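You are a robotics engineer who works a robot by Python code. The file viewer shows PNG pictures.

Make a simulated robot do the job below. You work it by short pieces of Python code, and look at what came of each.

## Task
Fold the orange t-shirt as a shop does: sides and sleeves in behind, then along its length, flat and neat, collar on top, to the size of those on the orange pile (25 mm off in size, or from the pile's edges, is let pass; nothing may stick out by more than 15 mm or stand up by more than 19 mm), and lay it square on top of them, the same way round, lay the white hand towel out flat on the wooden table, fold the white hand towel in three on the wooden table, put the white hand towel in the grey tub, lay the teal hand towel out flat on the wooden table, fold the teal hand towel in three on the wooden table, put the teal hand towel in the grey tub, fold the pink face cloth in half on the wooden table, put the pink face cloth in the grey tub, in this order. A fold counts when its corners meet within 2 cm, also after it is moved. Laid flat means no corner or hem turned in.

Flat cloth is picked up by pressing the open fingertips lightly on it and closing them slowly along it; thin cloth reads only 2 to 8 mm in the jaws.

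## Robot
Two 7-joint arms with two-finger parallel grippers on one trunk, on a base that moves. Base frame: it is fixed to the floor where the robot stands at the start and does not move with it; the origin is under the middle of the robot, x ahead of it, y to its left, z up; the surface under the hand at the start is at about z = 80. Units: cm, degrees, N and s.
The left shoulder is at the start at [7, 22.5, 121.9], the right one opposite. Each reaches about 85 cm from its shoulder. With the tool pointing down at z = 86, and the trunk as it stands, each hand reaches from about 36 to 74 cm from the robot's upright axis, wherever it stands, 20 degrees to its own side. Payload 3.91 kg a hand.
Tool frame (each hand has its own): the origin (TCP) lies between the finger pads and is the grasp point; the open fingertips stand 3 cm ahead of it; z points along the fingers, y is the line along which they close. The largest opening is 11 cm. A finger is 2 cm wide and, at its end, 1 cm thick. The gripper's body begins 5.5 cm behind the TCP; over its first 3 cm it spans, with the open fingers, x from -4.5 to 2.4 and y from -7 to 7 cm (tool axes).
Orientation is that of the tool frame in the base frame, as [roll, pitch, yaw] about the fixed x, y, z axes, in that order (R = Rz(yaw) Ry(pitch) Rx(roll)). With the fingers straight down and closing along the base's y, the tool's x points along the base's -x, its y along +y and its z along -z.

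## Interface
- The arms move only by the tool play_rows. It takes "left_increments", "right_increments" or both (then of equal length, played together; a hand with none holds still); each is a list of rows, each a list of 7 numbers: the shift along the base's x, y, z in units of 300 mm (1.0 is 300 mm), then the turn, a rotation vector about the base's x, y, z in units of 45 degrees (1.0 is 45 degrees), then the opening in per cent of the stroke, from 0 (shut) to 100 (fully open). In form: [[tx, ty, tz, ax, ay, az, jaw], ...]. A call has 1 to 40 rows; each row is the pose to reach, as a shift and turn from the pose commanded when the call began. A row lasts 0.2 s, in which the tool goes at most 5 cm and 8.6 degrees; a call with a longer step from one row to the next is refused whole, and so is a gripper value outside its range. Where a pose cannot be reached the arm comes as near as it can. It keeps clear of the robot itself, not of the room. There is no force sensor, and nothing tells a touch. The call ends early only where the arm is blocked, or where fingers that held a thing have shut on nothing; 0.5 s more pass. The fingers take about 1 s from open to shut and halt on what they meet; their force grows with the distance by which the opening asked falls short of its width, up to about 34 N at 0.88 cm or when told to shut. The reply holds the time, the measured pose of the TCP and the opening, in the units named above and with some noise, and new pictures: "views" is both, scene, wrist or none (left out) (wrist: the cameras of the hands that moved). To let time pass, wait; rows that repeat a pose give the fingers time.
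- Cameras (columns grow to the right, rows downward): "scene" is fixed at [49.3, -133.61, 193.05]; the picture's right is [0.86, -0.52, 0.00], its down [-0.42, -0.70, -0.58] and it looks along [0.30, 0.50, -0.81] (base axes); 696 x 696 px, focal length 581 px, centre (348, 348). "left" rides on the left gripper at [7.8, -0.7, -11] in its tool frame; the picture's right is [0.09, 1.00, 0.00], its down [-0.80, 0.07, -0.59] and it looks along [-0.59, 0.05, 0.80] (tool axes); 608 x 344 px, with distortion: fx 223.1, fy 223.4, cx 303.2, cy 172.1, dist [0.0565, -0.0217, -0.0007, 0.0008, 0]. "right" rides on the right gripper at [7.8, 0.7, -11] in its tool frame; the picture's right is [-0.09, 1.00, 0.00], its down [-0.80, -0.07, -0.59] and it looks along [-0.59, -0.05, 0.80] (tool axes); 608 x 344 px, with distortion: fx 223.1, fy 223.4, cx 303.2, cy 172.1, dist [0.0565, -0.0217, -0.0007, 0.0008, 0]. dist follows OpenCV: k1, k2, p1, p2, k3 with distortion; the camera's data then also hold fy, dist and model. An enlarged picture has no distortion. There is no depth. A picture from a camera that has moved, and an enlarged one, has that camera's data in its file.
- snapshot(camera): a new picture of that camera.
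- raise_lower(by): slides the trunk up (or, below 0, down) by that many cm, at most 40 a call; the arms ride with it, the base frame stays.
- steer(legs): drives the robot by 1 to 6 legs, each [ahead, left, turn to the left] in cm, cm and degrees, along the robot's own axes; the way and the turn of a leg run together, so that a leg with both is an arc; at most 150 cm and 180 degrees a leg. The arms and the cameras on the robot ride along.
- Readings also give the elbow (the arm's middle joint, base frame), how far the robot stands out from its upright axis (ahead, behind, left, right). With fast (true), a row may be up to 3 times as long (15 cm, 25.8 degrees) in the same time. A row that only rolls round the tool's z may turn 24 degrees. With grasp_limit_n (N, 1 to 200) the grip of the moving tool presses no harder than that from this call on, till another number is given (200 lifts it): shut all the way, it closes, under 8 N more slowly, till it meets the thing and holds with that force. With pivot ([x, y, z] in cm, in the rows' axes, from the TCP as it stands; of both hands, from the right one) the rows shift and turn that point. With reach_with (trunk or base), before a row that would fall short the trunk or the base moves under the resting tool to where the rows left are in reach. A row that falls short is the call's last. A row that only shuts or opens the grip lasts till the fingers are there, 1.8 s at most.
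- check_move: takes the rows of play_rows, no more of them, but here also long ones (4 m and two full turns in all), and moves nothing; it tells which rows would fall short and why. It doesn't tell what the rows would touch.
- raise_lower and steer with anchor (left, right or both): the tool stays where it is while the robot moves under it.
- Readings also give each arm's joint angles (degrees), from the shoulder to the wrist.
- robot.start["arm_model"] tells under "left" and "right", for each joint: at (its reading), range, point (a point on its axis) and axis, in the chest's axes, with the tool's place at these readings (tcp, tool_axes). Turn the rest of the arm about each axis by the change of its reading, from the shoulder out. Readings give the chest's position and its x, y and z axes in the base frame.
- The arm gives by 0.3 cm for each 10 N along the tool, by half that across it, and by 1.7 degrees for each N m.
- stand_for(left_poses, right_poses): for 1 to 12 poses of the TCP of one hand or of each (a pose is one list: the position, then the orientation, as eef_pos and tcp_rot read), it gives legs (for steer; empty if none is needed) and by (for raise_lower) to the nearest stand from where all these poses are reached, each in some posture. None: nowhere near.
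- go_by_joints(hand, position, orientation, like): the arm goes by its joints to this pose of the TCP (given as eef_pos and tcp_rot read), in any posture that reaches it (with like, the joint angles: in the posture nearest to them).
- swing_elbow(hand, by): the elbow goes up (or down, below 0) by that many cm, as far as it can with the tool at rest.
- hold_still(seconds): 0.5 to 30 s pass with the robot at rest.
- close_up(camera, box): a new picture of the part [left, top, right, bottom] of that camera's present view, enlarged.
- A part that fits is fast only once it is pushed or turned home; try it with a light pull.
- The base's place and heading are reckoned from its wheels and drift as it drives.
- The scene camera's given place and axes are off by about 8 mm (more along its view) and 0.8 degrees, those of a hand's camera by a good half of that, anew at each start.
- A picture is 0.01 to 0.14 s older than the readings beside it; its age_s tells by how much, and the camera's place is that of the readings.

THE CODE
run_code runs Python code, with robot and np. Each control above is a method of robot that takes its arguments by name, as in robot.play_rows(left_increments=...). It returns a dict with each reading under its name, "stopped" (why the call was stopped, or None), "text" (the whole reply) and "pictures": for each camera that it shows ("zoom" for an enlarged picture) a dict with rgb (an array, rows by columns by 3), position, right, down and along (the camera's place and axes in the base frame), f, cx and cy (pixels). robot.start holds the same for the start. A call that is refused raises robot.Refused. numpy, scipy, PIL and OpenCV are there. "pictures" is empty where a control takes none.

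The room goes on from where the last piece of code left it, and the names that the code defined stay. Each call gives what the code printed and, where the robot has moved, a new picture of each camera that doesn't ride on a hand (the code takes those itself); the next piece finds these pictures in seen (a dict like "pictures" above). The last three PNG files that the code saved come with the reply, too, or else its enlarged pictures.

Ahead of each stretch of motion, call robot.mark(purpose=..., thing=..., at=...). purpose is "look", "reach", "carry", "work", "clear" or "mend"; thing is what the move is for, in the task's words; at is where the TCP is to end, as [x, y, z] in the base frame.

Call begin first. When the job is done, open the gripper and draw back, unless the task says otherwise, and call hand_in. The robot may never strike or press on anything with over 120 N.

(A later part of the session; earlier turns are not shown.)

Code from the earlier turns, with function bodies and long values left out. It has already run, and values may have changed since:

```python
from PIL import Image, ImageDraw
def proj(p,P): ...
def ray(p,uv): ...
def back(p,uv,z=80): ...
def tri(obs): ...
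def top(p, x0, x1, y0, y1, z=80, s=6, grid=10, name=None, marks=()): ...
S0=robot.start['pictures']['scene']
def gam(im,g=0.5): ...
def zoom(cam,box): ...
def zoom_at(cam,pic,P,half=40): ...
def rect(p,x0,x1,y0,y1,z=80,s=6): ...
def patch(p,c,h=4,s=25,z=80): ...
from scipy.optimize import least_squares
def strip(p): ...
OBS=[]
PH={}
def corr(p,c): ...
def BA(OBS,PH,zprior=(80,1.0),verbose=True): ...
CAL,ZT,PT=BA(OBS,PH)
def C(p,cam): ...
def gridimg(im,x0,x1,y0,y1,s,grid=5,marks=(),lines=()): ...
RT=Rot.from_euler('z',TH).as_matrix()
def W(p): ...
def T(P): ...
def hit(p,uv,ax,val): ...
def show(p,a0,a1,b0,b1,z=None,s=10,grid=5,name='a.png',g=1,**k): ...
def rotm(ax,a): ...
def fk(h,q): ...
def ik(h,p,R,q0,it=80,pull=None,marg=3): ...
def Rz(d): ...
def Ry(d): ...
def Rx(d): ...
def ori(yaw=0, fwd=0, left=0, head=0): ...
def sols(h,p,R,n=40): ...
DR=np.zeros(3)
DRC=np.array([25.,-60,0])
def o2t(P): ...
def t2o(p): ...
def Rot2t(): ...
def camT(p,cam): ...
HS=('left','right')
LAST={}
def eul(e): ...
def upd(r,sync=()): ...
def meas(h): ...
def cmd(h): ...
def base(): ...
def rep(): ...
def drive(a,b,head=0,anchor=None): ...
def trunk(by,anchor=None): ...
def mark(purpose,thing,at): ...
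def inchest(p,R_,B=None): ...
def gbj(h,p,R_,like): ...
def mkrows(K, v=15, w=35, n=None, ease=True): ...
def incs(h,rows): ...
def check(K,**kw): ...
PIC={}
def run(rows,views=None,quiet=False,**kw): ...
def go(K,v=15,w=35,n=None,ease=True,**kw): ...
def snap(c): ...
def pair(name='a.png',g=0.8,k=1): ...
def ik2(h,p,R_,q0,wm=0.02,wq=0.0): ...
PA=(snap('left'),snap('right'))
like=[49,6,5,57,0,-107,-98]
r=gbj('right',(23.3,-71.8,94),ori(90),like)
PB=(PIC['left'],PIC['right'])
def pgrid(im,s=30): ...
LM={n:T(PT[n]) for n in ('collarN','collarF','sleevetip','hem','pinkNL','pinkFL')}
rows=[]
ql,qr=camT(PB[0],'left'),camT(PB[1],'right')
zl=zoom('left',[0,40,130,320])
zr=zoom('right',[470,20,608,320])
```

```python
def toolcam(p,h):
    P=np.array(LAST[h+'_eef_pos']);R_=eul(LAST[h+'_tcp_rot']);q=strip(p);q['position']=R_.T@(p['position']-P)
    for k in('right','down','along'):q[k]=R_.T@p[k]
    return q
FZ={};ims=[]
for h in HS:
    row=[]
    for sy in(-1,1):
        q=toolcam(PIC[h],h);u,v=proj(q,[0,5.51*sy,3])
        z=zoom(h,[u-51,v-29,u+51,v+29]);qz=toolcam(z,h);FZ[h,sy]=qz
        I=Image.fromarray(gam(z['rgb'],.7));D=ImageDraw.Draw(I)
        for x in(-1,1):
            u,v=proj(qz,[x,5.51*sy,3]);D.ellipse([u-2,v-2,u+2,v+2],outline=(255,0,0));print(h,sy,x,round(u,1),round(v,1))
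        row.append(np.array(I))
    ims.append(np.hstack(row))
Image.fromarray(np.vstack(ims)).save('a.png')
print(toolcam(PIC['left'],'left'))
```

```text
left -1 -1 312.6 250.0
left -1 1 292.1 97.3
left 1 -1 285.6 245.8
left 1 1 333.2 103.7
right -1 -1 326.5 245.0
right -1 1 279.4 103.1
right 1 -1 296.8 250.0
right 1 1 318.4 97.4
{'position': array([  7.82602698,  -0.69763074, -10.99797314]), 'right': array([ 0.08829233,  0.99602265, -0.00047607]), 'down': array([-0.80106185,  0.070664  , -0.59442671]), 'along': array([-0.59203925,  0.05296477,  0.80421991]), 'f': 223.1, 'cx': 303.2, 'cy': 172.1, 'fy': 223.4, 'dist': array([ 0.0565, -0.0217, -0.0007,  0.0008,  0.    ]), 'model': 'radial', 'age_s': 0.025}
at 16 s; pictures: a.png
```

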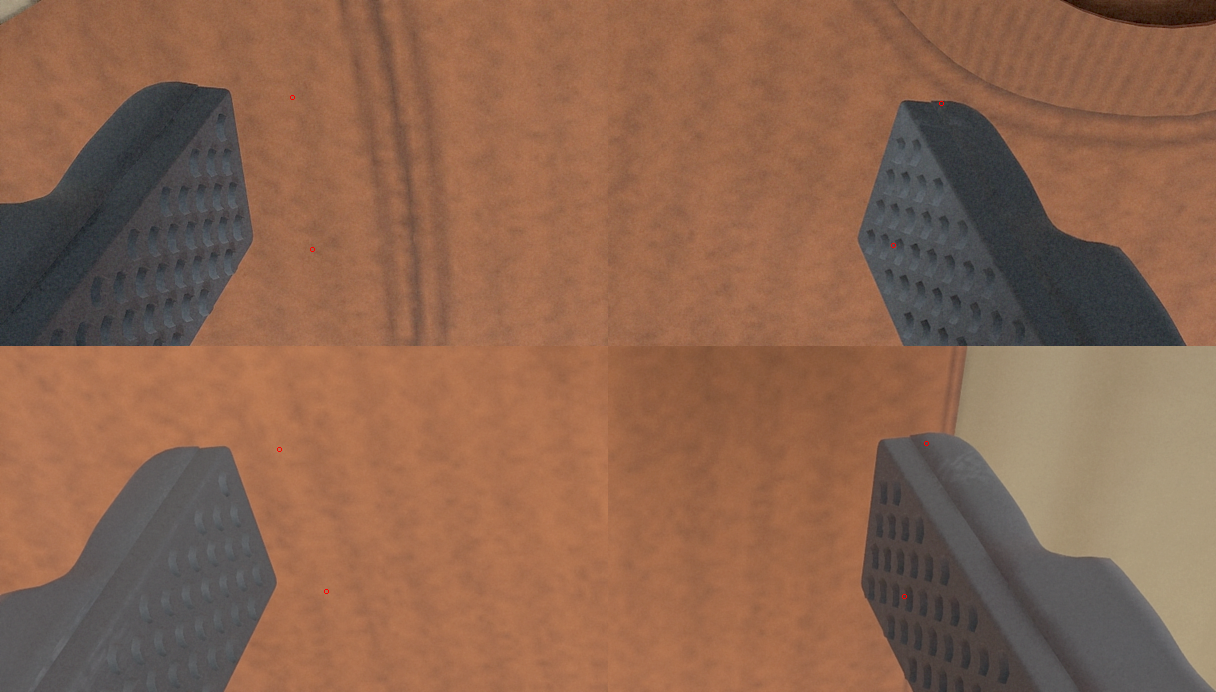

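```python
FOBS=[('left',-1,1,(230,89)),('left',-1,-1,(253,238)),('left',1,1,(294,100)),('left',1,-1,(250,240)),
      ('right',-1,1,(230,100)),('right',-1,-1,(277,237)),('right',1,1,(272,93)),('right',1,-1,(253,239))]
OB2=[(c,n,p,uv,0,0.1) for c,n,p,uv in OBS]
def addobs(cam,n,p,c,uv,stand,sig=0.1):
    P=np.array([c[0]+(90-uv[1])/30,c[1]+(90-uv[0])/30,c[2]]); OB2.append((cam,n,strip(p),proj(camT(p,cam),P),stand,sig))
for n,uv in (('sleevetip',(90,82)),('hem',(94,82)),('pinkNL',(90,86))): addobs('left',n,PA[0],LM[n],uv,1,0.15)
for n,uv in (('collarN',(90,83)),('collarF',(91,85)),('sleevetip',(93,84)),('hem',(88,83)),('pinkNL',(93,87))): addobs('right',n,PA[1],LM[n],uv,1,0.15)
for n,uv in (('collarN',(50,101)),('collarF',(49,113))): addobs('left',n,PB[0],LM[n],uv,1,0.07)
addobs('right','hem',PB[1],LM['hem'],(90,58),1,0.07)
def rawT(p):
    q=dict(p);q['position']=T(p['position'])
    for k in('right','down','along'):q[k]=RT.T@p[k]
    return q
def drift(q,d):
    q=dict(q);M=Rz(d[2]);q['position']=M@(q['position']-DRC)+DRC+np.array([d[0],d[1],0])
    for k in('right','down','along'):q[k]=M@q[k]
    return q
TOUCH=[]
def BA2(verbose=True):
    names=sorted({o[1] for o in OB2}); ci={'scene':0,'left':1,'right':2}; ns=max(o[4] for o in OB2)
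    X0=[]
    for n in names:
        o=[o for o in OB2 if o[1]==n]
        X0+=list(back(rawT(o[-1][2]),o[-1][3],80.5) if PH.get(n) is not None else tri([(rawT(a[2]),a[3]) for a in o])[0])
    k0=21+3*ns; x0=np.r_[np.zeros(18),80.3,1,5.51,np.zeros(3*ns),X0]
    RAW=[rawT(o[2]) for o in OB2]
    def res(x):
        r=[]
        for (cam,n,p,uv,st,sig),p in zip(OB2,RAW):
            q=corr(p,x[6*ci[cam]:6*ci[cam]+6]); X=x[k0+3*names.index(n):][:3]
            if st and cam!='scene': q=drift(q,x[18+3*st:21+3*st])
            r+=list((proj(q,X)-uv)/p['f']*np.linalg.norm(X-q['position'])/sig)
        for h,sy,sx,uv in FOBS:
            q=corr(FZ[h,sy],x[6*ci[h]:6*ci[h]+6]); r+=list((proj(q,[sx*x[19],sy*x[20],3])-uv)/q['f']*16/0.04)
        for i,n in enumerate(names):
            if PH.get(n) is not None: r.append((x[k0+2+3*i]-x[18]-PH[n])/(0.2 if PH[n]>0 else 0.03))
        r+=list(x[:6]/np.array([.8,.8,1.5,.8,.8,.8])); r+=list(x[6:12]/np.array([.4,.4,.5,.45,.45,.45])); r+=list(x[12:18]/np.array([.4,.4,.5,.45,.45,.45]))
        r+=[(x[18]-80)/1.,(x[19]-1)/.1,(x[20]-5.51)/.05]+list(x[21:k0]/np.tile([1,1,.7],ns))+[(x[18]-z)/0.1 for z in TOUCH]
        return np.array(r)
    s=least_squares(res,x0,loss='soft_l1',f_scale=2); x=s.x
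    Cn={k:x[6*i:6*i+6] for k,i in ci.items()}; Pn={n:x[k0+3*i:k0+3+3*i] for i,n in enumerate(names)}
    if verbose:
        sd=np.sqrt(np.diag(np.linalg.inv(s.jac.T@s.jac)))
        for k in Cn: print(k,Cn[k].round(2))
        print('ztable',x[18].round(2),'+-',sd[18].round(2),'rms',np.sqrt(np.mean(s.fun[:2*len(OB2)+16]**2)).round(2),'finger',x[19:21].round(2),'drift',x[21:k0].round(2))
        for i,n in enumerate(names): print(n,Pn[n].round(2),sd[k0+3*i:k0+3+3*i].round(2))
    return Cn,x[18],Pn,x[21:k0].reshape(-1,3)
CAL,ZT,PTT,drs=BA2(); DR[:]=drs[-1]
show(camT(PB[0],'left'),5,50,-25,3,s=20,name='a.png',z=ZT+.4,marks=[(23.3,-10.2)])
show(camT(PB[1],'right'),5,50,-85,-55,s=20,name='b.png',z=ZT+.4,marks=[(23.3,-71.8)])
rep()
```

```text
scene [ 1.61  0.03 -0.15 -0.47  0.1  -0.16]
left [ 0.42  0.13  0.42  0.35  0.47 -0.03]
right [0.43 0.11 0.16 0.18 0.4  0.03]
ztable 79.72 +- 0.12 rms 0.35 finger [0.95 5.49] drift [-0.11 -0.16 -0.  ]
armpit [ 12.36 -32.34  79.9 ] [0.07 0.08 0.15]
collarF [44.88 -3.14 79.97] [0.1  0.08 0.13]
collarN [29.37 -3.28 80.02] [0.07 0.07 0.12]
hem [ 12.73 -73.64  79.97] [0.09 0.08 0.12]
pinkFL [ 30.2  -81.43  80.33] [0.12 0.11 0.15]
pinkNL [  1.94 -81.9   80.61] [0.11 0.11 0.13]
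pinkNR [   2.98 -109.8    80.61] [0.15 0.17 0.16]
sleevelow [  7.95 -34.18  80.05] [0.07 0.08 0.14]
sleevetip [ -0.73 -20.68  80.09] [0.07 0.1  0.15]
tableFL [75.25  1.05 79.72] [0.18 0.17 0.13]
t 16.2 stopped None base [-41.1 -41.2   0.1 121.9]
  left [ 23.21 -10.26  94.01] err [-0.02  0.12  0.02] 0.1 z [-0.    0.01 -1.  ] x [0.   1.   0.01] w 11.02 q [  46    6    8   64   -5 -110  -94] el [-11. -16. 103.]
  right [ 23.15 -72.02  94.01] err [0. 0. 0.] 0.0 z [ 0. -0. -1.] x [-0. -1.  0.] w 11.02 q [  46    5   10   64  -10 -110  -91] el [-11. -67. 103.]
at 16 s; pictures: a.png, b.png
```

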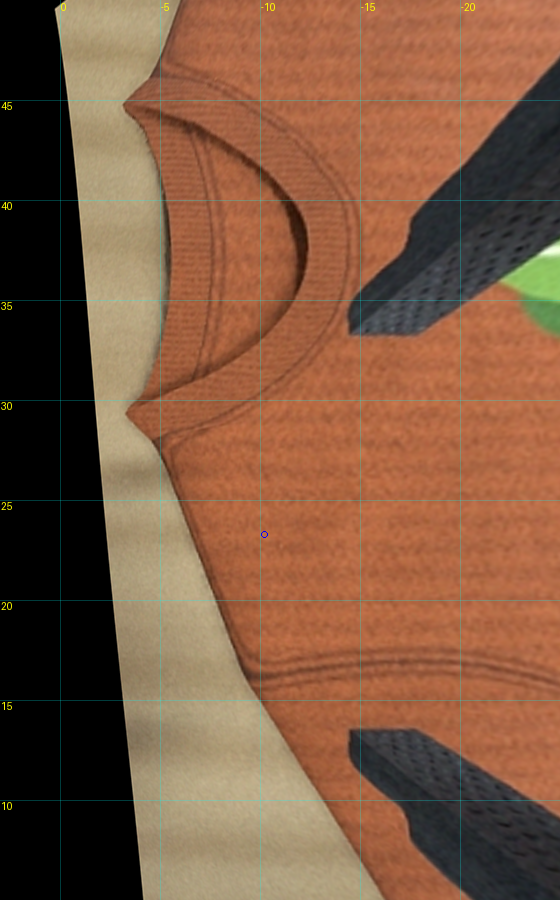

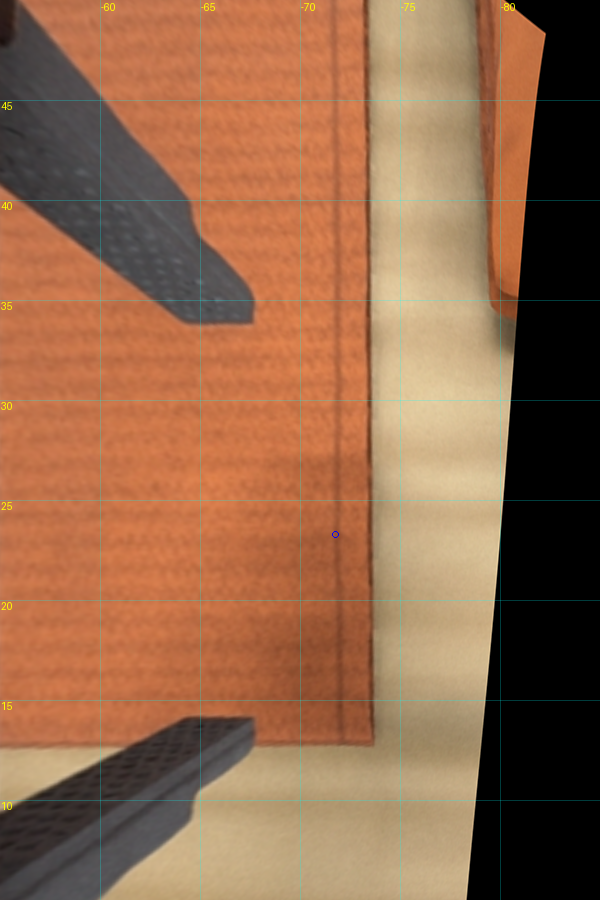

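```python
PL=np.array([23.45,-8.9,0]);PR=np.array([23.45,-71.9,0]);zz=lambda p,z:np.array([p[0],p[1],z])
mark('reach','orange t-shirt',zz(PL,83))
r=go({'left':[(zz(PL,87),ori(-90),44),(zz(PL,83.9),None,44)],'right':[(zz(PR,87),ori(90),44),(zz(PR,83.9),None,44)]},v=10)
r=go({'left':[(zz(PL,83.0),)],'right':[(zz(PR,83.0),)]},n=3)
pair(k=1.5)
```

```text
t 18.7 stopped None base [-41.1 -41.2   0.1 121.9]
  left [23.45 -8.86 84.01] err [-0.    0.04  0.11] 0.5 z [ 0.01 -0.01 -1.  ] x [-0.    1.   -0.01] w 4.83 q [ 42   7   9  54  -7 -96 -94] el [-13. -15. 101.]
  right [ 23.49 -71.92  83.91] err [ 0.04 -0.02  0.01] 0.4 z [-0.    0.01 -1.  ] x [-0.   -1.   -0.01] w 4.79 q [ 43   6   9  53 -11 -96 -89] el [-13. -67. 101.]
t 19.8 stopped None base [-41.1 -41.2   0.1 121.9]
  left [23.43 -8.88 83.25] err [-0.02  0.02  0.25] 0.5 z [ 0.01 -0.01 -1.  ] x [-0.    1.   -0.01] w 4.83 q [ 42   7   9  52  -7 -95 -94] el [-13. -15. 101.]
  right [ 23.55 -71.88  83.25] err [0.1  0.02 0.25] 0.3 z [ 0.    0.01 -1.  ] x [-0.   -1.   -0.01] w 4.79 q [ 43   6   8  52 -11 -95 -89] el [-12. -67. 101.]
at 20 s; pictures: scene, a.png
```

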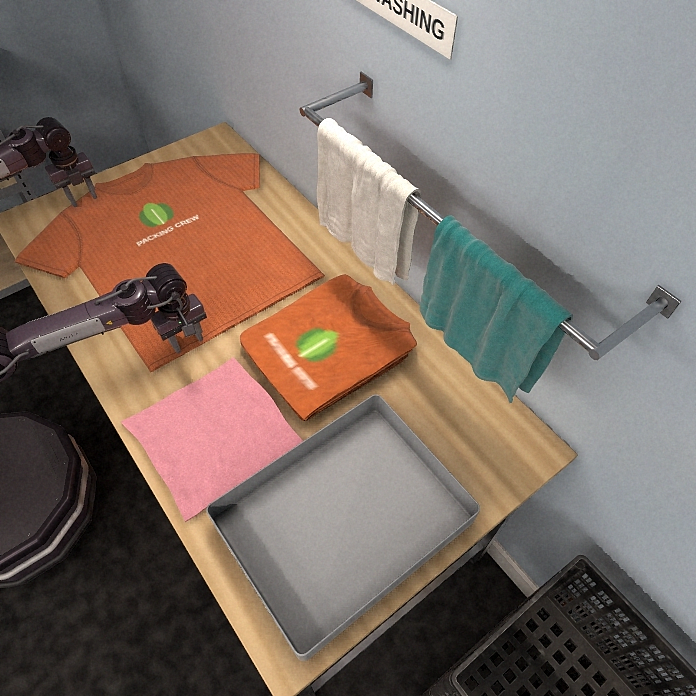

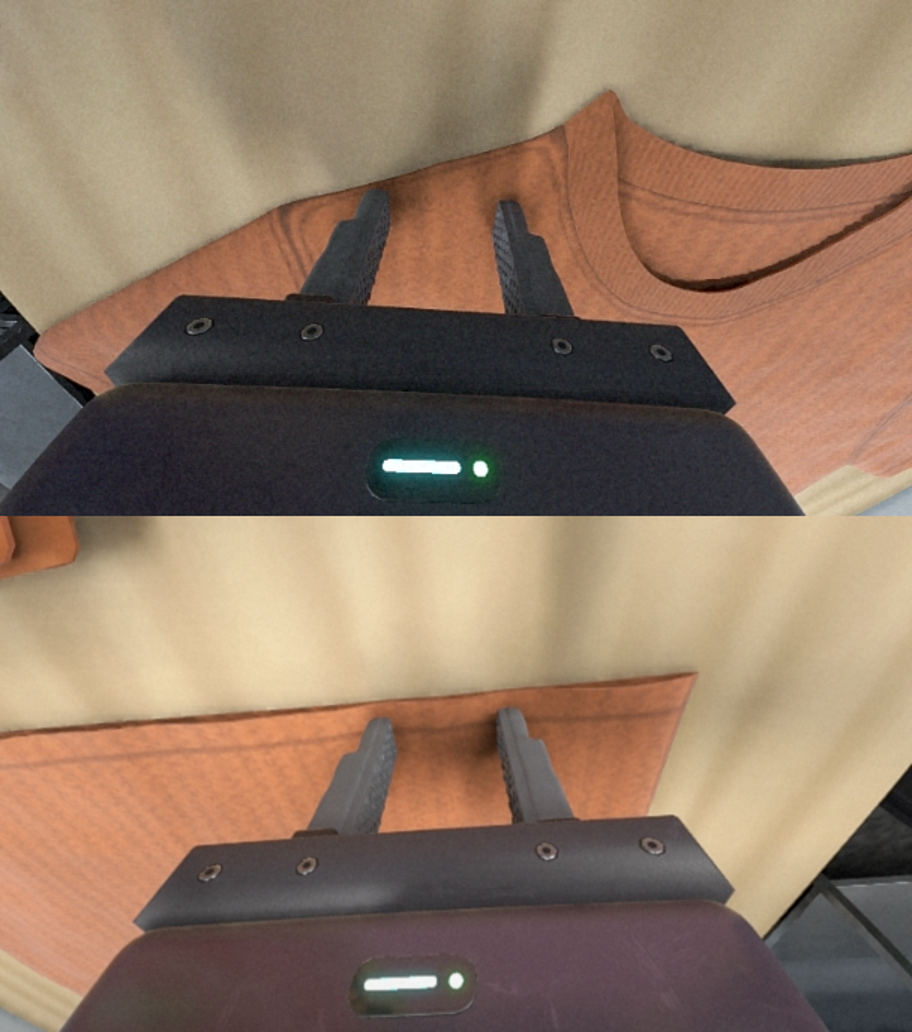

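```python
r=go({'left':[(None,None,0)],'right':[(None,None,0)]},n=9,ease=False)
def tipzoom(name='a.png',g=0.8,hw=100):
    ims=[]
    for h in HS:
        z=zoom(h,[300-hw,150-hw*0.566,300+hw,150+hw*0.566]);ims.append(gam(z['rgb'],g))
    Image.fromarray(np.hstack(ims)).save(name)
tipzoom()
z=zoom('scene',[120,280,236,396]);Image.fromarray(z['rgb']).save('b.png')
```

```text
t 23.4 stopped None base [-41.1 -41.2  -0.  121.9]
  left [23.52 -8.85 83.31] err [0.07 0.05 0.31] 0.7 z [ 0.   -0.01 -1.  ] x [ 0.    1.   -0.01] w 0.41 q [ 43   7   9  52  -7 -95 -94] el [-12. -15. 102.]
  right [ 23.55 -71.83  83.27] err [0.1  0.07 0.27] 0.4 z [ 0.01  0.   -1.  ] x [ 0. -1. -0.] w 0.41 q [ 42   6   8  52 -11 -95 -89] el [-13. -67. 101.]
at 23 s; pictures: scene, a.png, b.png
```

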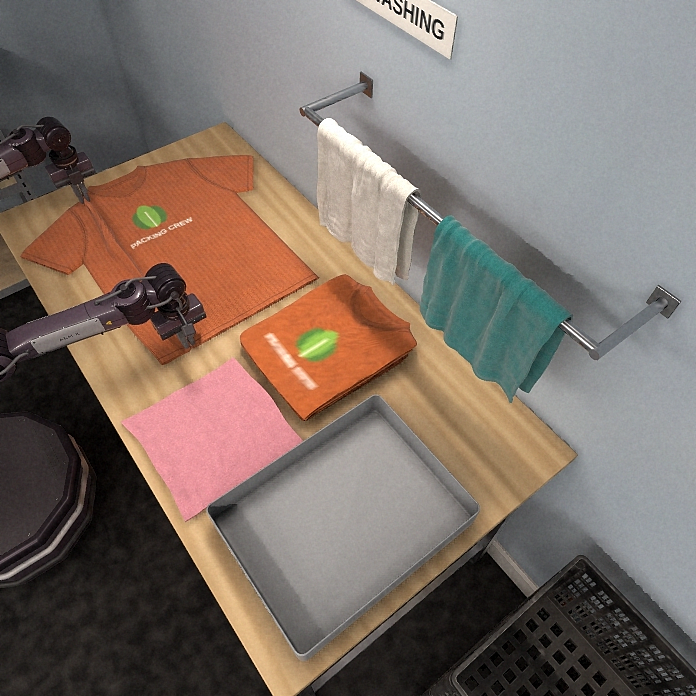

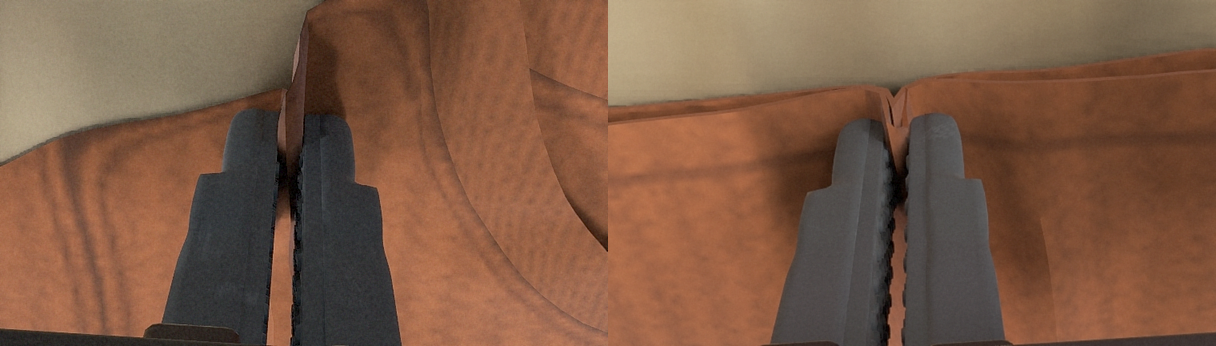

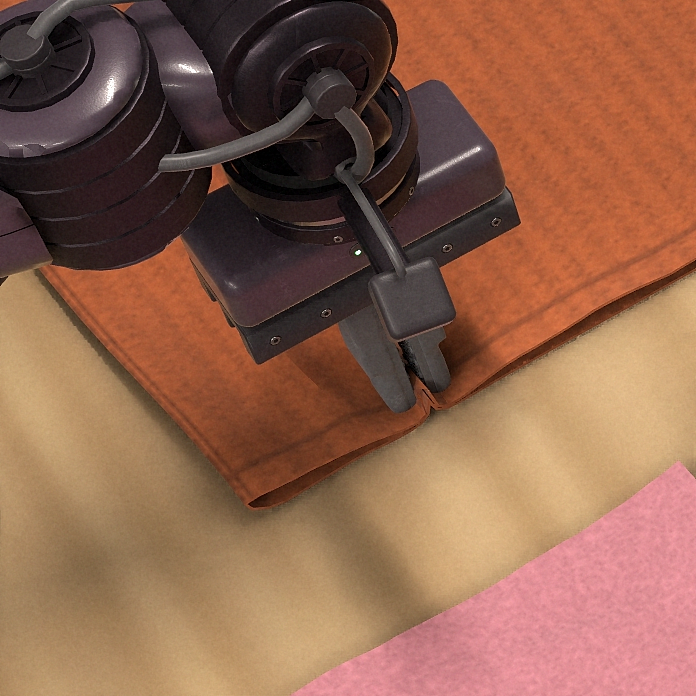

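```python
def two(ks,bl,br,yl=-90,yr=90):
    # ks: (a,z,tilt[,jaw])
    return {'left':[((k[0],bl,k[1]),ori(yl,k[2]),k[3] if len(k)>3 else None) for k in ks],'right':[((k[0],br,k[1]),ori(yr,k[2]),k[3] if len(k)>3 else None) for k in ks]}
K=two([(23,90,6),(19,102,30),(11,113.5,54)],-8.8,-72.0)
r=check(K,v=12,w=25)
if 'short' not in r['text']:
    mark('work','orange t-shirt',(11,-8.8,113.5))
    r=go(K,v=12,w=25)
    pair()
```

```text
check 17 every row is in reach
t 28.2 stopped None base [-41.1 -41.2   0.1 121.9]
  left [ 10.97  -8.76 113.53] err [-0.03  0.04  0.03] 0.7 z [ 0.81 -0.01 -0.59] x [ 0.01  1.   -0.01] w 0.37 q [  24   -8   18  131   16 -102 -125] el [-20. -22.  96.]
  right [ 11.04 -71.93 113.54] err [0.04 0.07 0.04] 0.4 z [ 0.8  -0.   -0.59] x [-0. -1.  0.] w 0.37 q [  23   -9   17  132    6 -100 -115] el [-21. -59.  95.]
at 29 s; pictures: scene, a.png
```

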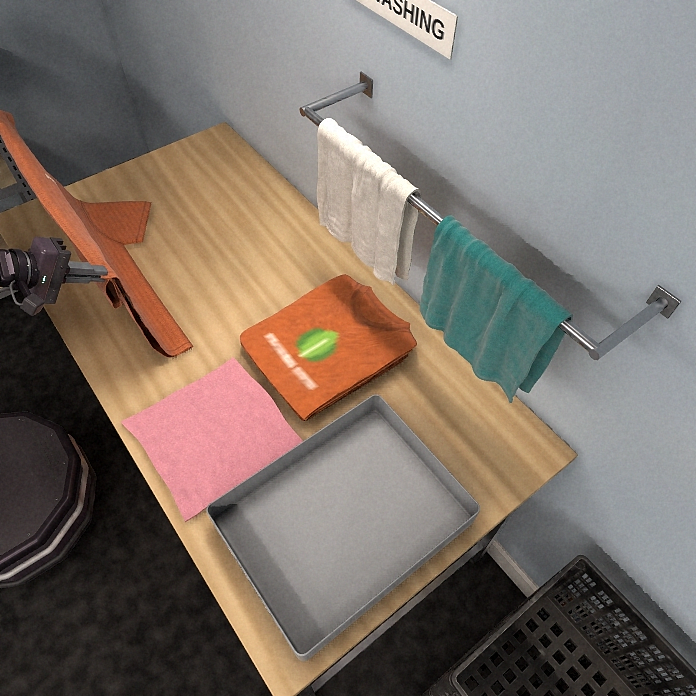

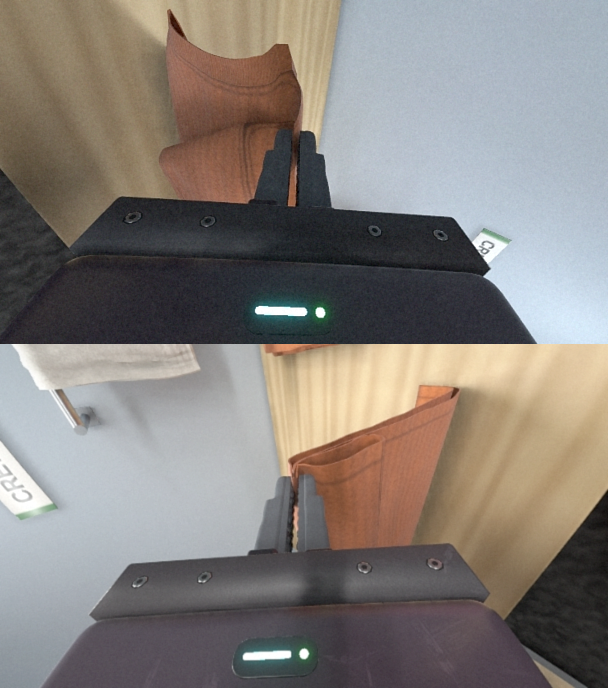

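```python
a=np.array(show(camT(PB[0],'left'),-130,-20,-100,20,z=0,s=5,grid=10,name=None,g=.6));b=np.array(show(camT(PB[1],'right'),-130,-20,-100,20,z=0,s=5,grid=10,name=None,g=.6))
Image.fromarray(np.hstack([a,b])).save('b.png')
mark('work','orange t-shirt',(11,-8.8,135.8))
r=trunk(22.3)
pair()
```

```text
t 31.9 stopped None base [-41.1 -41.2   0.1 144.2]
  left [ 11.05  -8.82 135.8 ] err [0. 0. 0.] 0.0 z [ 0.81 -0.01 -0.58] x [ 0.01  1.   -0.01] w 0.37 q [  24   -8   18  132   17 -101 -126] el [-20. -22. 118.]
  right [ 11.12 -71.93 135.7 ] err [0. 0. 0.] 0.0 z [ 0.8  -0.   -0.59] x [-0. -1. -0.] w 0.37 q [  23   -9   17  132    6 -100 -116] el [-21. -59. 118.]
at 32 s; pictures: scene, b.png, a.png
```

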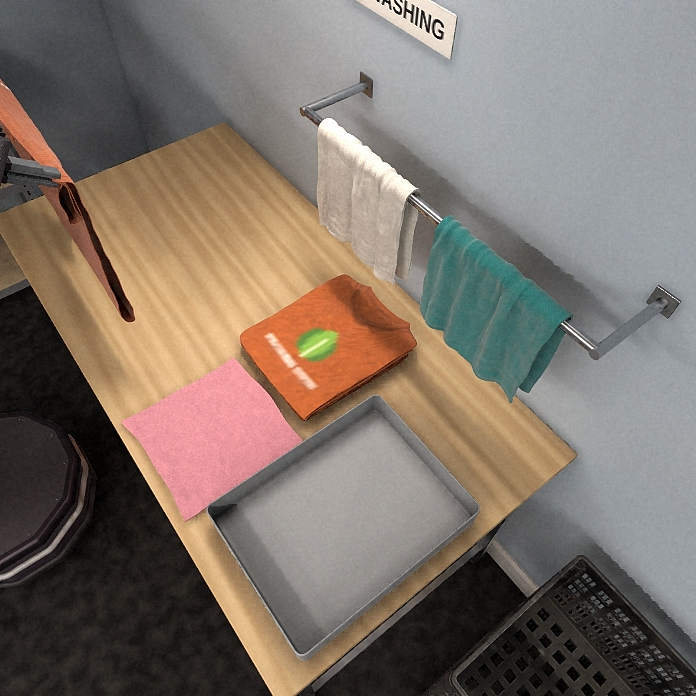

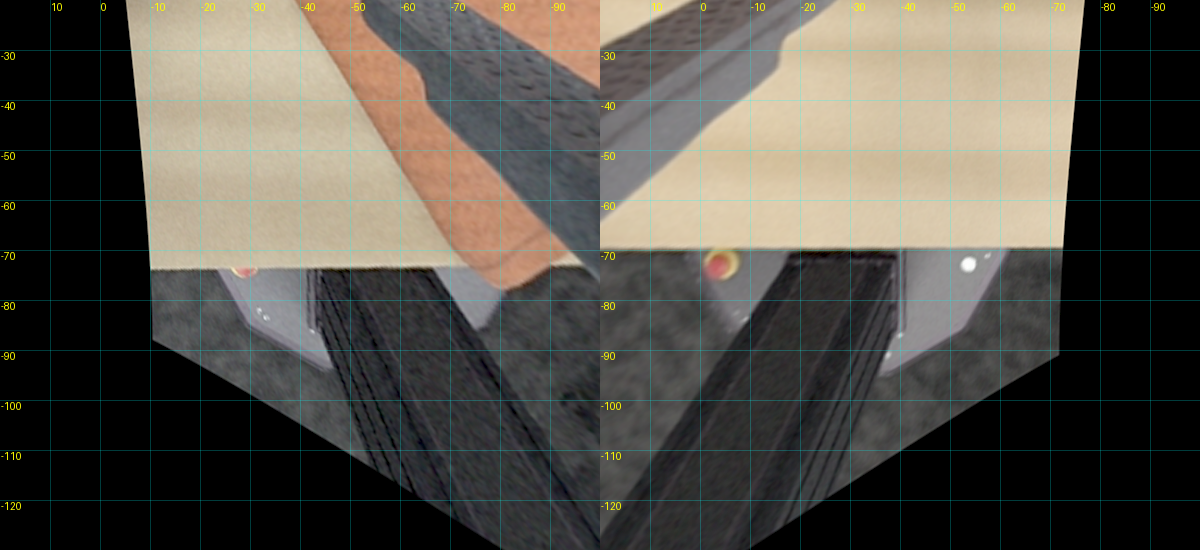

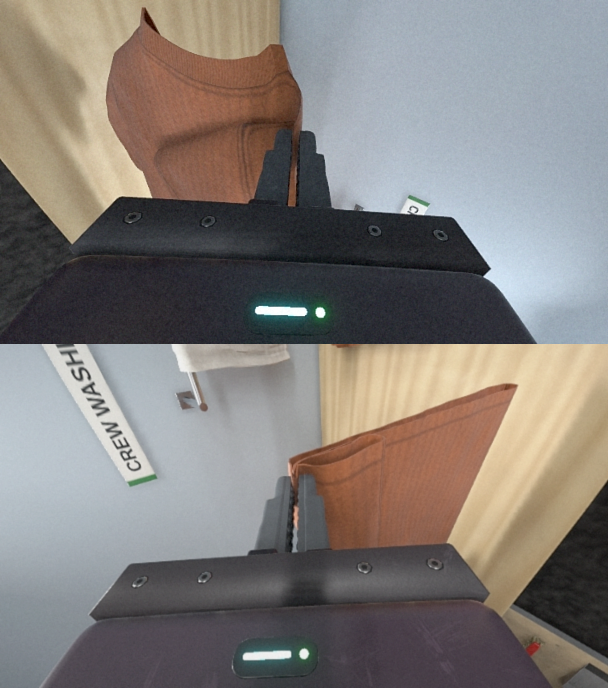

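```python
mark('work','orange t-shirt',(-8,-8.8,135.8))
r=drive(-60,-41.2,0)
pair('a.png')
```

```text
t 34.5 stopped None base [-60.2 -41.1   0.1 144.2]
  left [ -8.09  -8.87 135.89] err [0. 0. 0.] 0.0 z [ 0.81 -0.01 -0.58] x [ 0.01  1.   -0.01] w 0.37 q [  24   -8   18  132   17 -101 -126] el [-39. -22. 118.]
  right [ -8.14 -72.   135.84] err [0. 0. 0.] 0.0 z [ 0.81 -0.   -0.59] x [-0. -1. -0.] w 0.37 q [  23  -10   17  133    7 -100 -116] el [-40. -59. 118.]
at 35 s; pictures: scene, a.png
```

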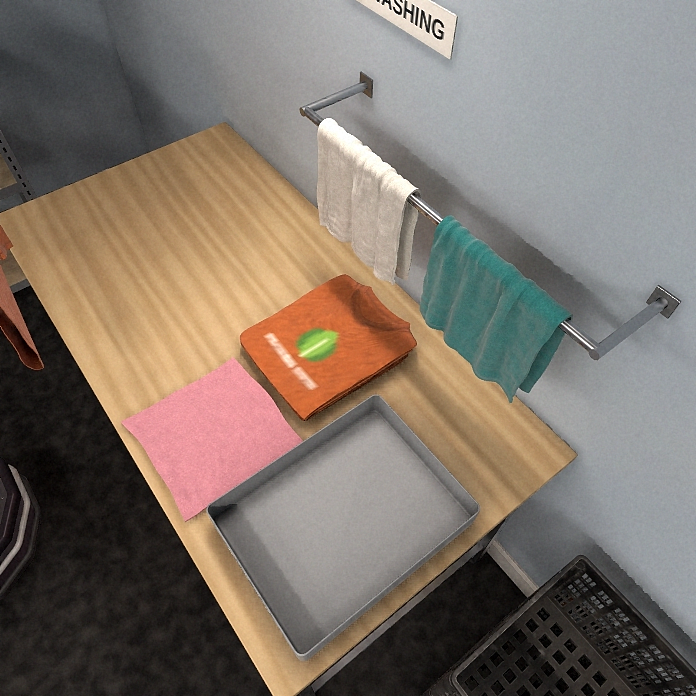

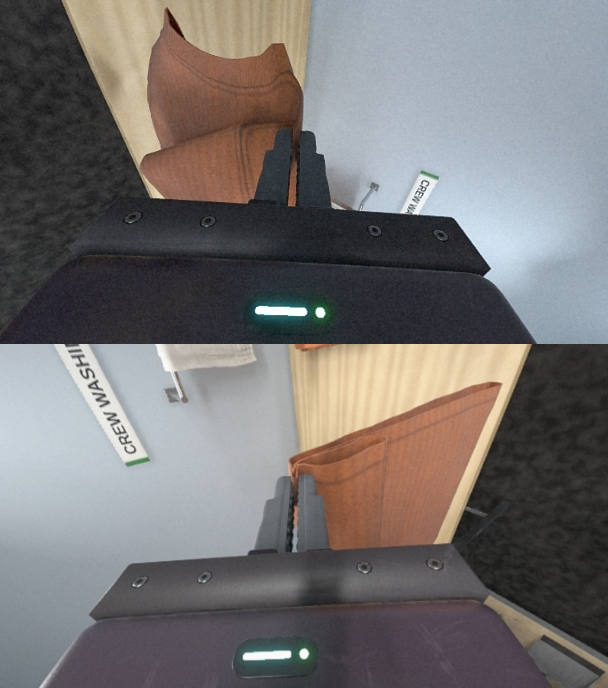

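```python
pair('a.png',k=1.5); s=snap('scene')
qr=camT(PIC['right'],'right');qs=camT(s,'scene')
z=zoom('scene',[0,200,200,400]);Image.fromarray(z['rgb']).save('b.png')
print(tri([(qr,(501,39)),(qs,(42,367))]))
print('vertical below right fingertips',proj(qr,[[-5,-73.5,134-d] for d in (0,10,20,37)]).round())
ql=camT(PIC['left'],'left');print(proj(ql,[[-5,-3.3,112],[-5,-10,100],[-5,-21,85],[0,-21,80],[0,-10,80]]).round())
```

```text
(array([ -4.34080035, -73.41312733,  98.3570584 ]), [0.43, 0.43])
vertical below right fingertips [[288. 122.]
 [385.  85.]
 [448.  61.]
 [516.  35.]]
[[116.   5.]
 [ 93.  57.]
 [ 86. 105.]
 [105.  93.]
 [ 79.  33.]]
at 38 s; pictures: a.png, b.png
```

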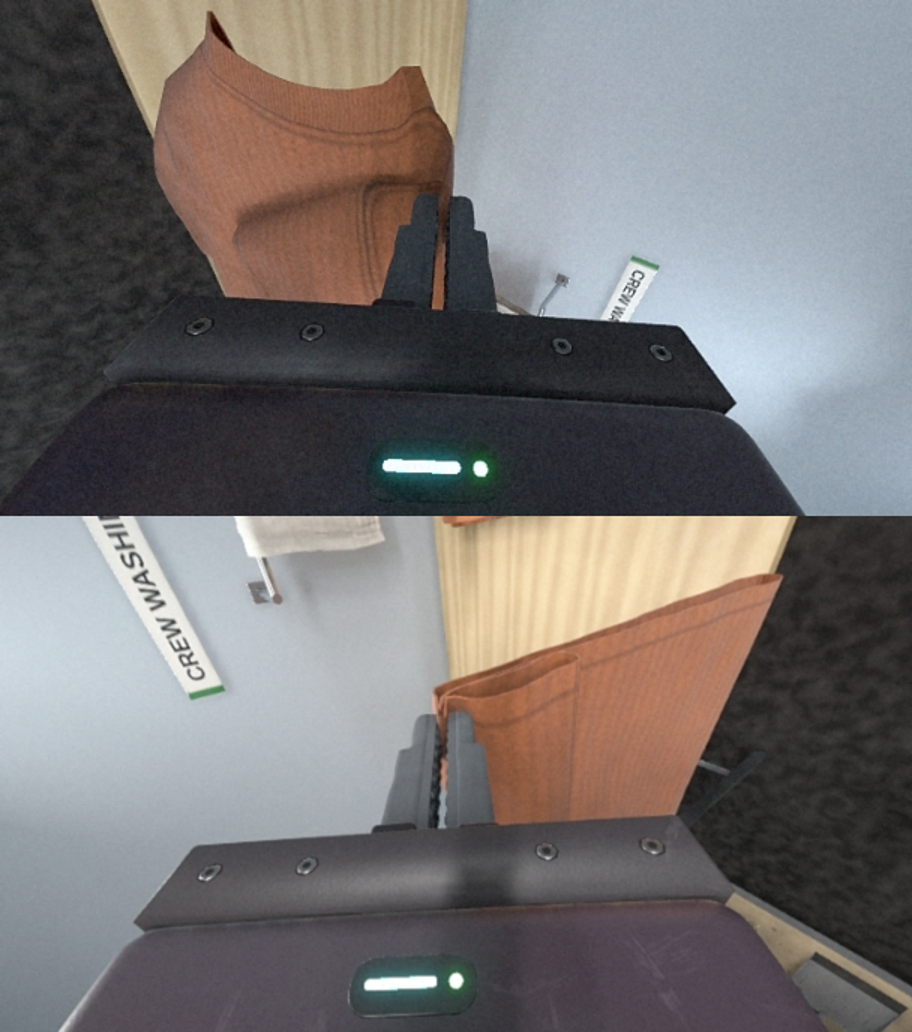

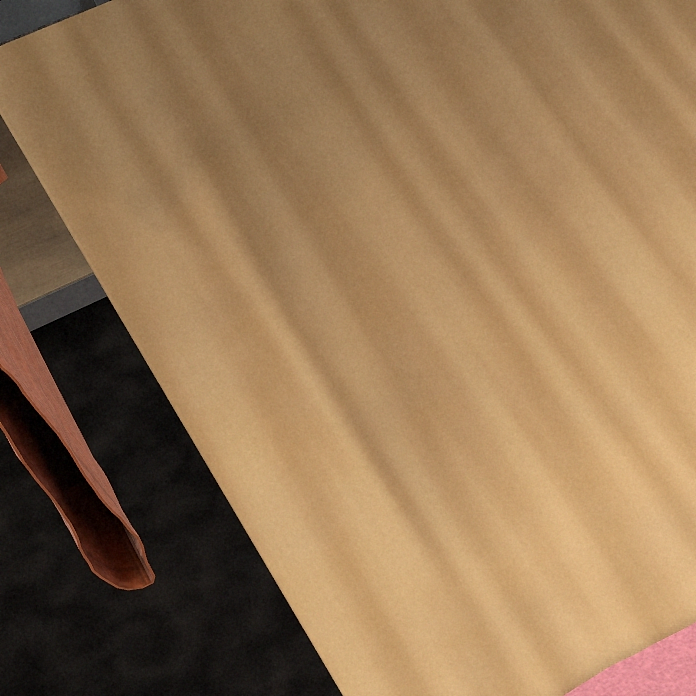

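```python
mark('work','orange t-shirt',(-8,-8.8,106))
r=trunk(-30)
pair('a.png')
Image.fromarray(snap('scene')['rgb']).save('b.png')
```

```text
t 41.9 stopped None base [-60.2 -41.1   0.1 114.2]
  left [ -7.97  -8.87 105.93] err [0. 0. 0.] 0.0 z [ 0.81 -0.01 -0.58] x [ 0.01  1.   -0.01] w 0.37 q [  24   -7   18  132   17 -101 -126] el [-39. -22.  88.]
  right [ -8.05 -71.98 105.84] err [0. 0. 0.] 0.0 z [ 0.81 -0.   -0.59] x [-0. -1. -0.] w 0.37 q [  23  -10   17  133    6 -100 -116] el [-40. -59.  88.]
at 42 s; pictures: scene, a.png, b.png
```

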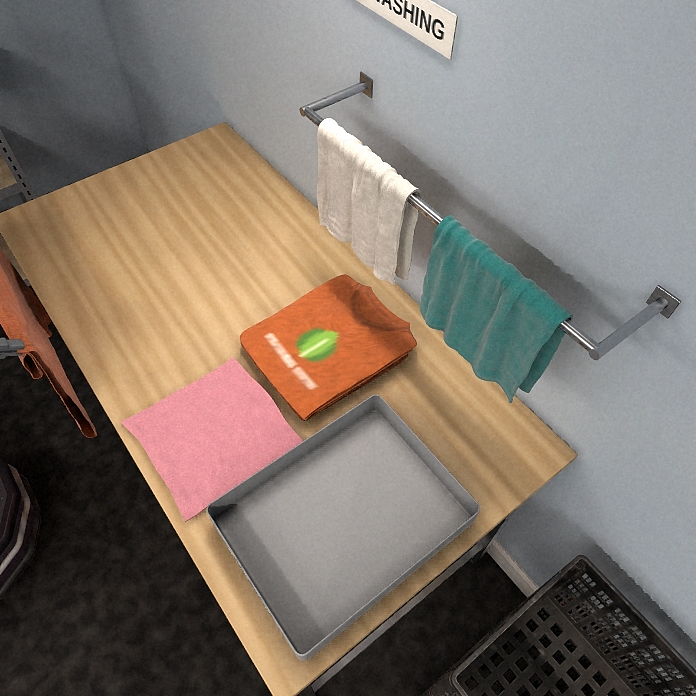

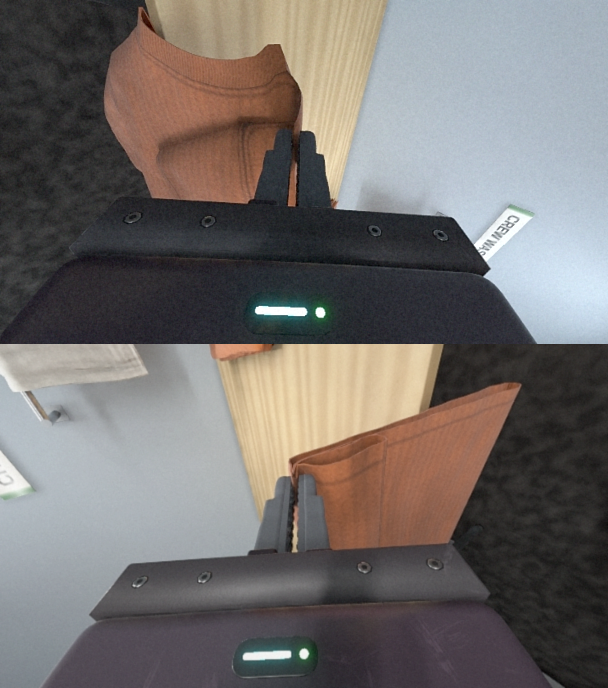

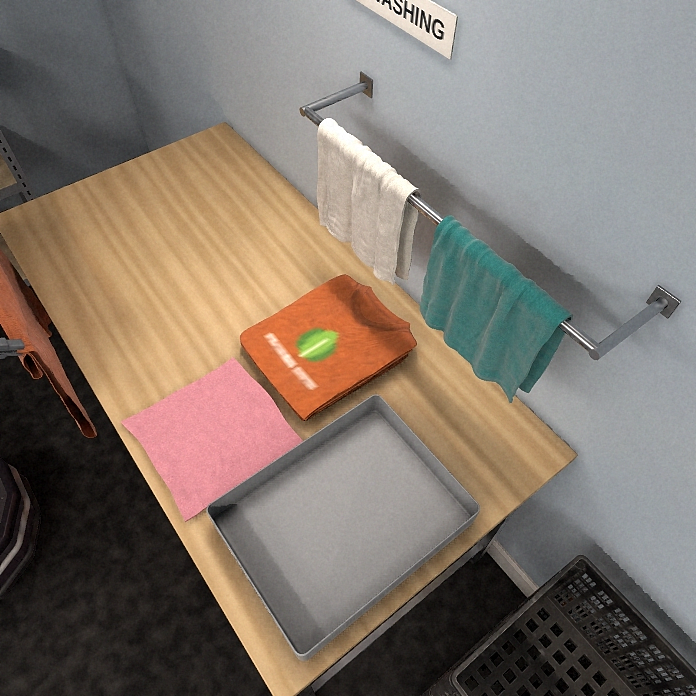

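```python
mark('work','orange t-shirt',(25,-8.8,106))
r=drive(-27,-41.1,0)
pair('a.png')
K=two([(35,95,38),(42,87.5,20),(45.5,84.6,12)],-8.8,-72.0)
r=check(K,v=10,w=25)
```

```text
t 45.4 stopped None base [-27.2 -41.   -0.1 114.2]
  left [ 25.38  -8.9  105.76] err [0. 0. 0.] 0.0 z [ 0.81 -0.01 -0.58] x [ 0.01  1.   -0.01] w 0.37 q [  24   -8   18  132   17 -101 -126] el [ -6. -22.  88.]
  right [ 25.3  -72.   105.69] err [0. 0. 0.] 0.0 z [ 0.81 -0.   -0.59] x [-0. -1. -0.] w 0.37 q [  22   -8   16  133   10 -100 -117] el [ -7. -60.  87.]
check 17 every row is in reach
at 46 s; pictures: scene, a.png
```

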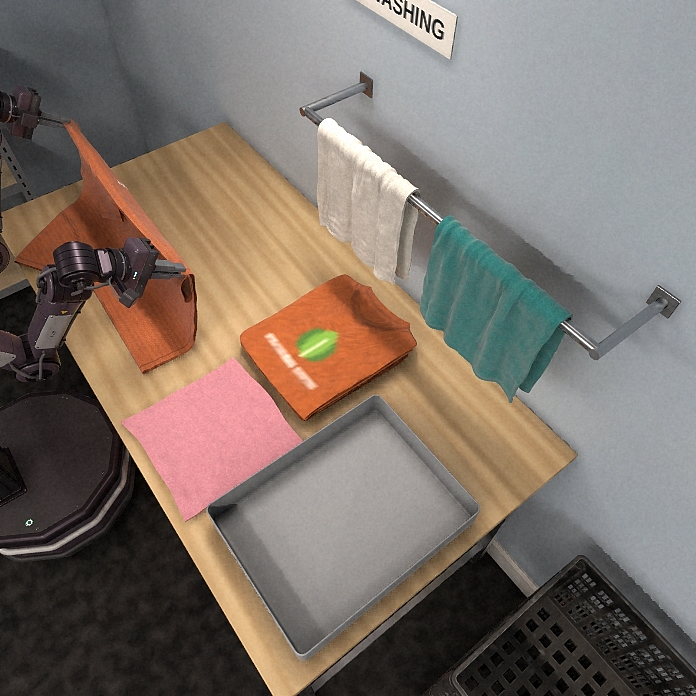

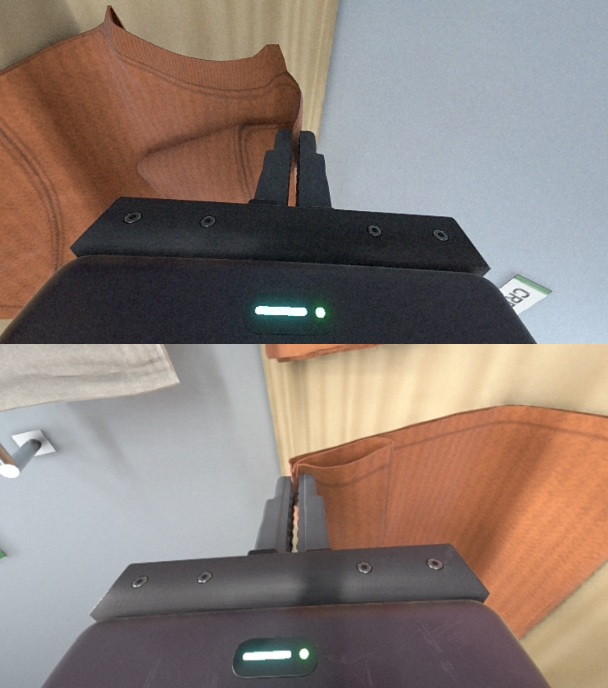

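```python
ZT=79.95
def sview(a0=-5,a1=65,b0=-82,b1=5,z=None,s=12,name='a.png',**k):
    z=ZT+.4 if z is None else z
    q=camT(S0,'scene');uv=proj(q,[[a,b,z] for a in(a0,a1) for b in(b0,b1)]);lo=np.clip(uv.min(0),0,696);hi=np.clip(uv.max(0),0,696)
    zp=zoom('scene',[lo[0],lo[1],hi[0],hi[1]]);PIC['zs']=zp
    return show(camT(zp,'scene'),a0,a1,b0,b1,z=z,s=s,name=name,**k)
sview(-5,40,-82,5)
K=two([(35.5,95.5,40),(43,88,26),(47.2,84.4,19)],-8.8,-72.0)
r=check(K,v=10,w=25)
```

```text
check 18 every row is in reach
at 47 s; pictures: scene, a.png
```

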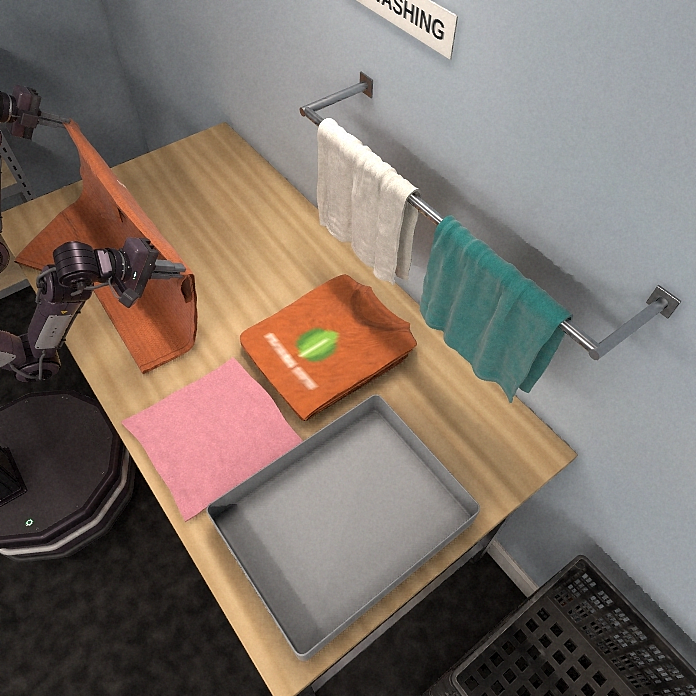

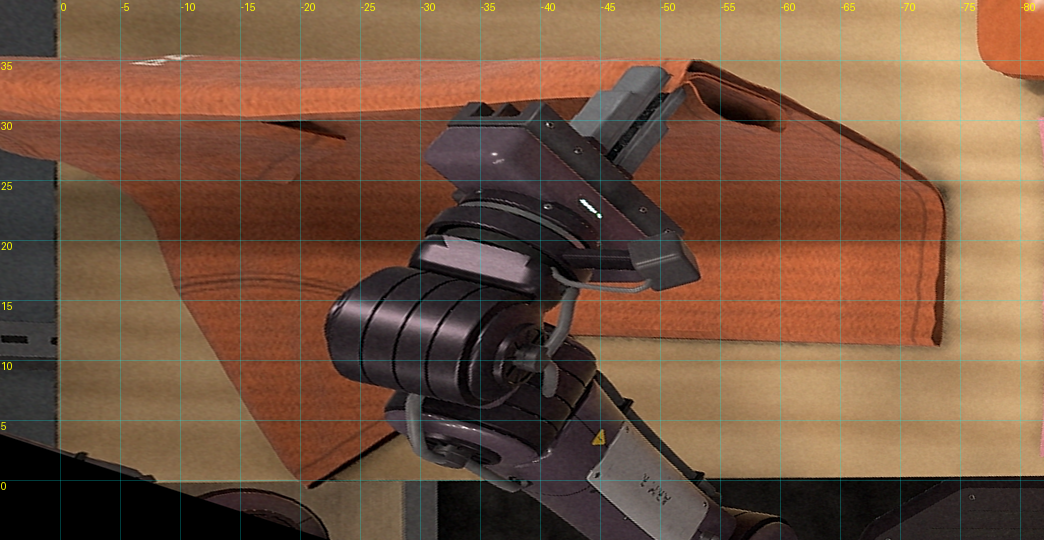

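```python
K=two([(35.8,95.5,40),(43.6,88,27),(47.8,84.2,21)],-8.8,-72.0)
r=check(K,v=10,w=25)
if 'short' not in r['text']:
    mark('work','orange t-shirt',(47.8,-8.8,84.2))
    r=go(K,v=10,w=25)
    pair('b.png'); sview()
```

```text
check 18 every row is in reach
t 51.9 stopped None base [-27.2 -41.   -0.1 114.2]
  left [47.67 -8.82 84.21] err [-0.13 -0.02  0.01] 0.1 z [ 0.36 -0.   -0.93] x [ 0.  1. -0.] w 0.37 q [  54    4   10   47   11  -79 -112] el [  5. -16.  98.]
  right [ 47.72 -71.97  84.19] err [-0.08  0.03 -0.01] 0.2 z [ 0.36 -0.   -0.93] x [-0. -1.  0.] w 0.34 q [  53    4    8   48    6  -79 -105] el [  5. -66.  98.]
at 52 s; pictures: scene, b.png, a.png
```

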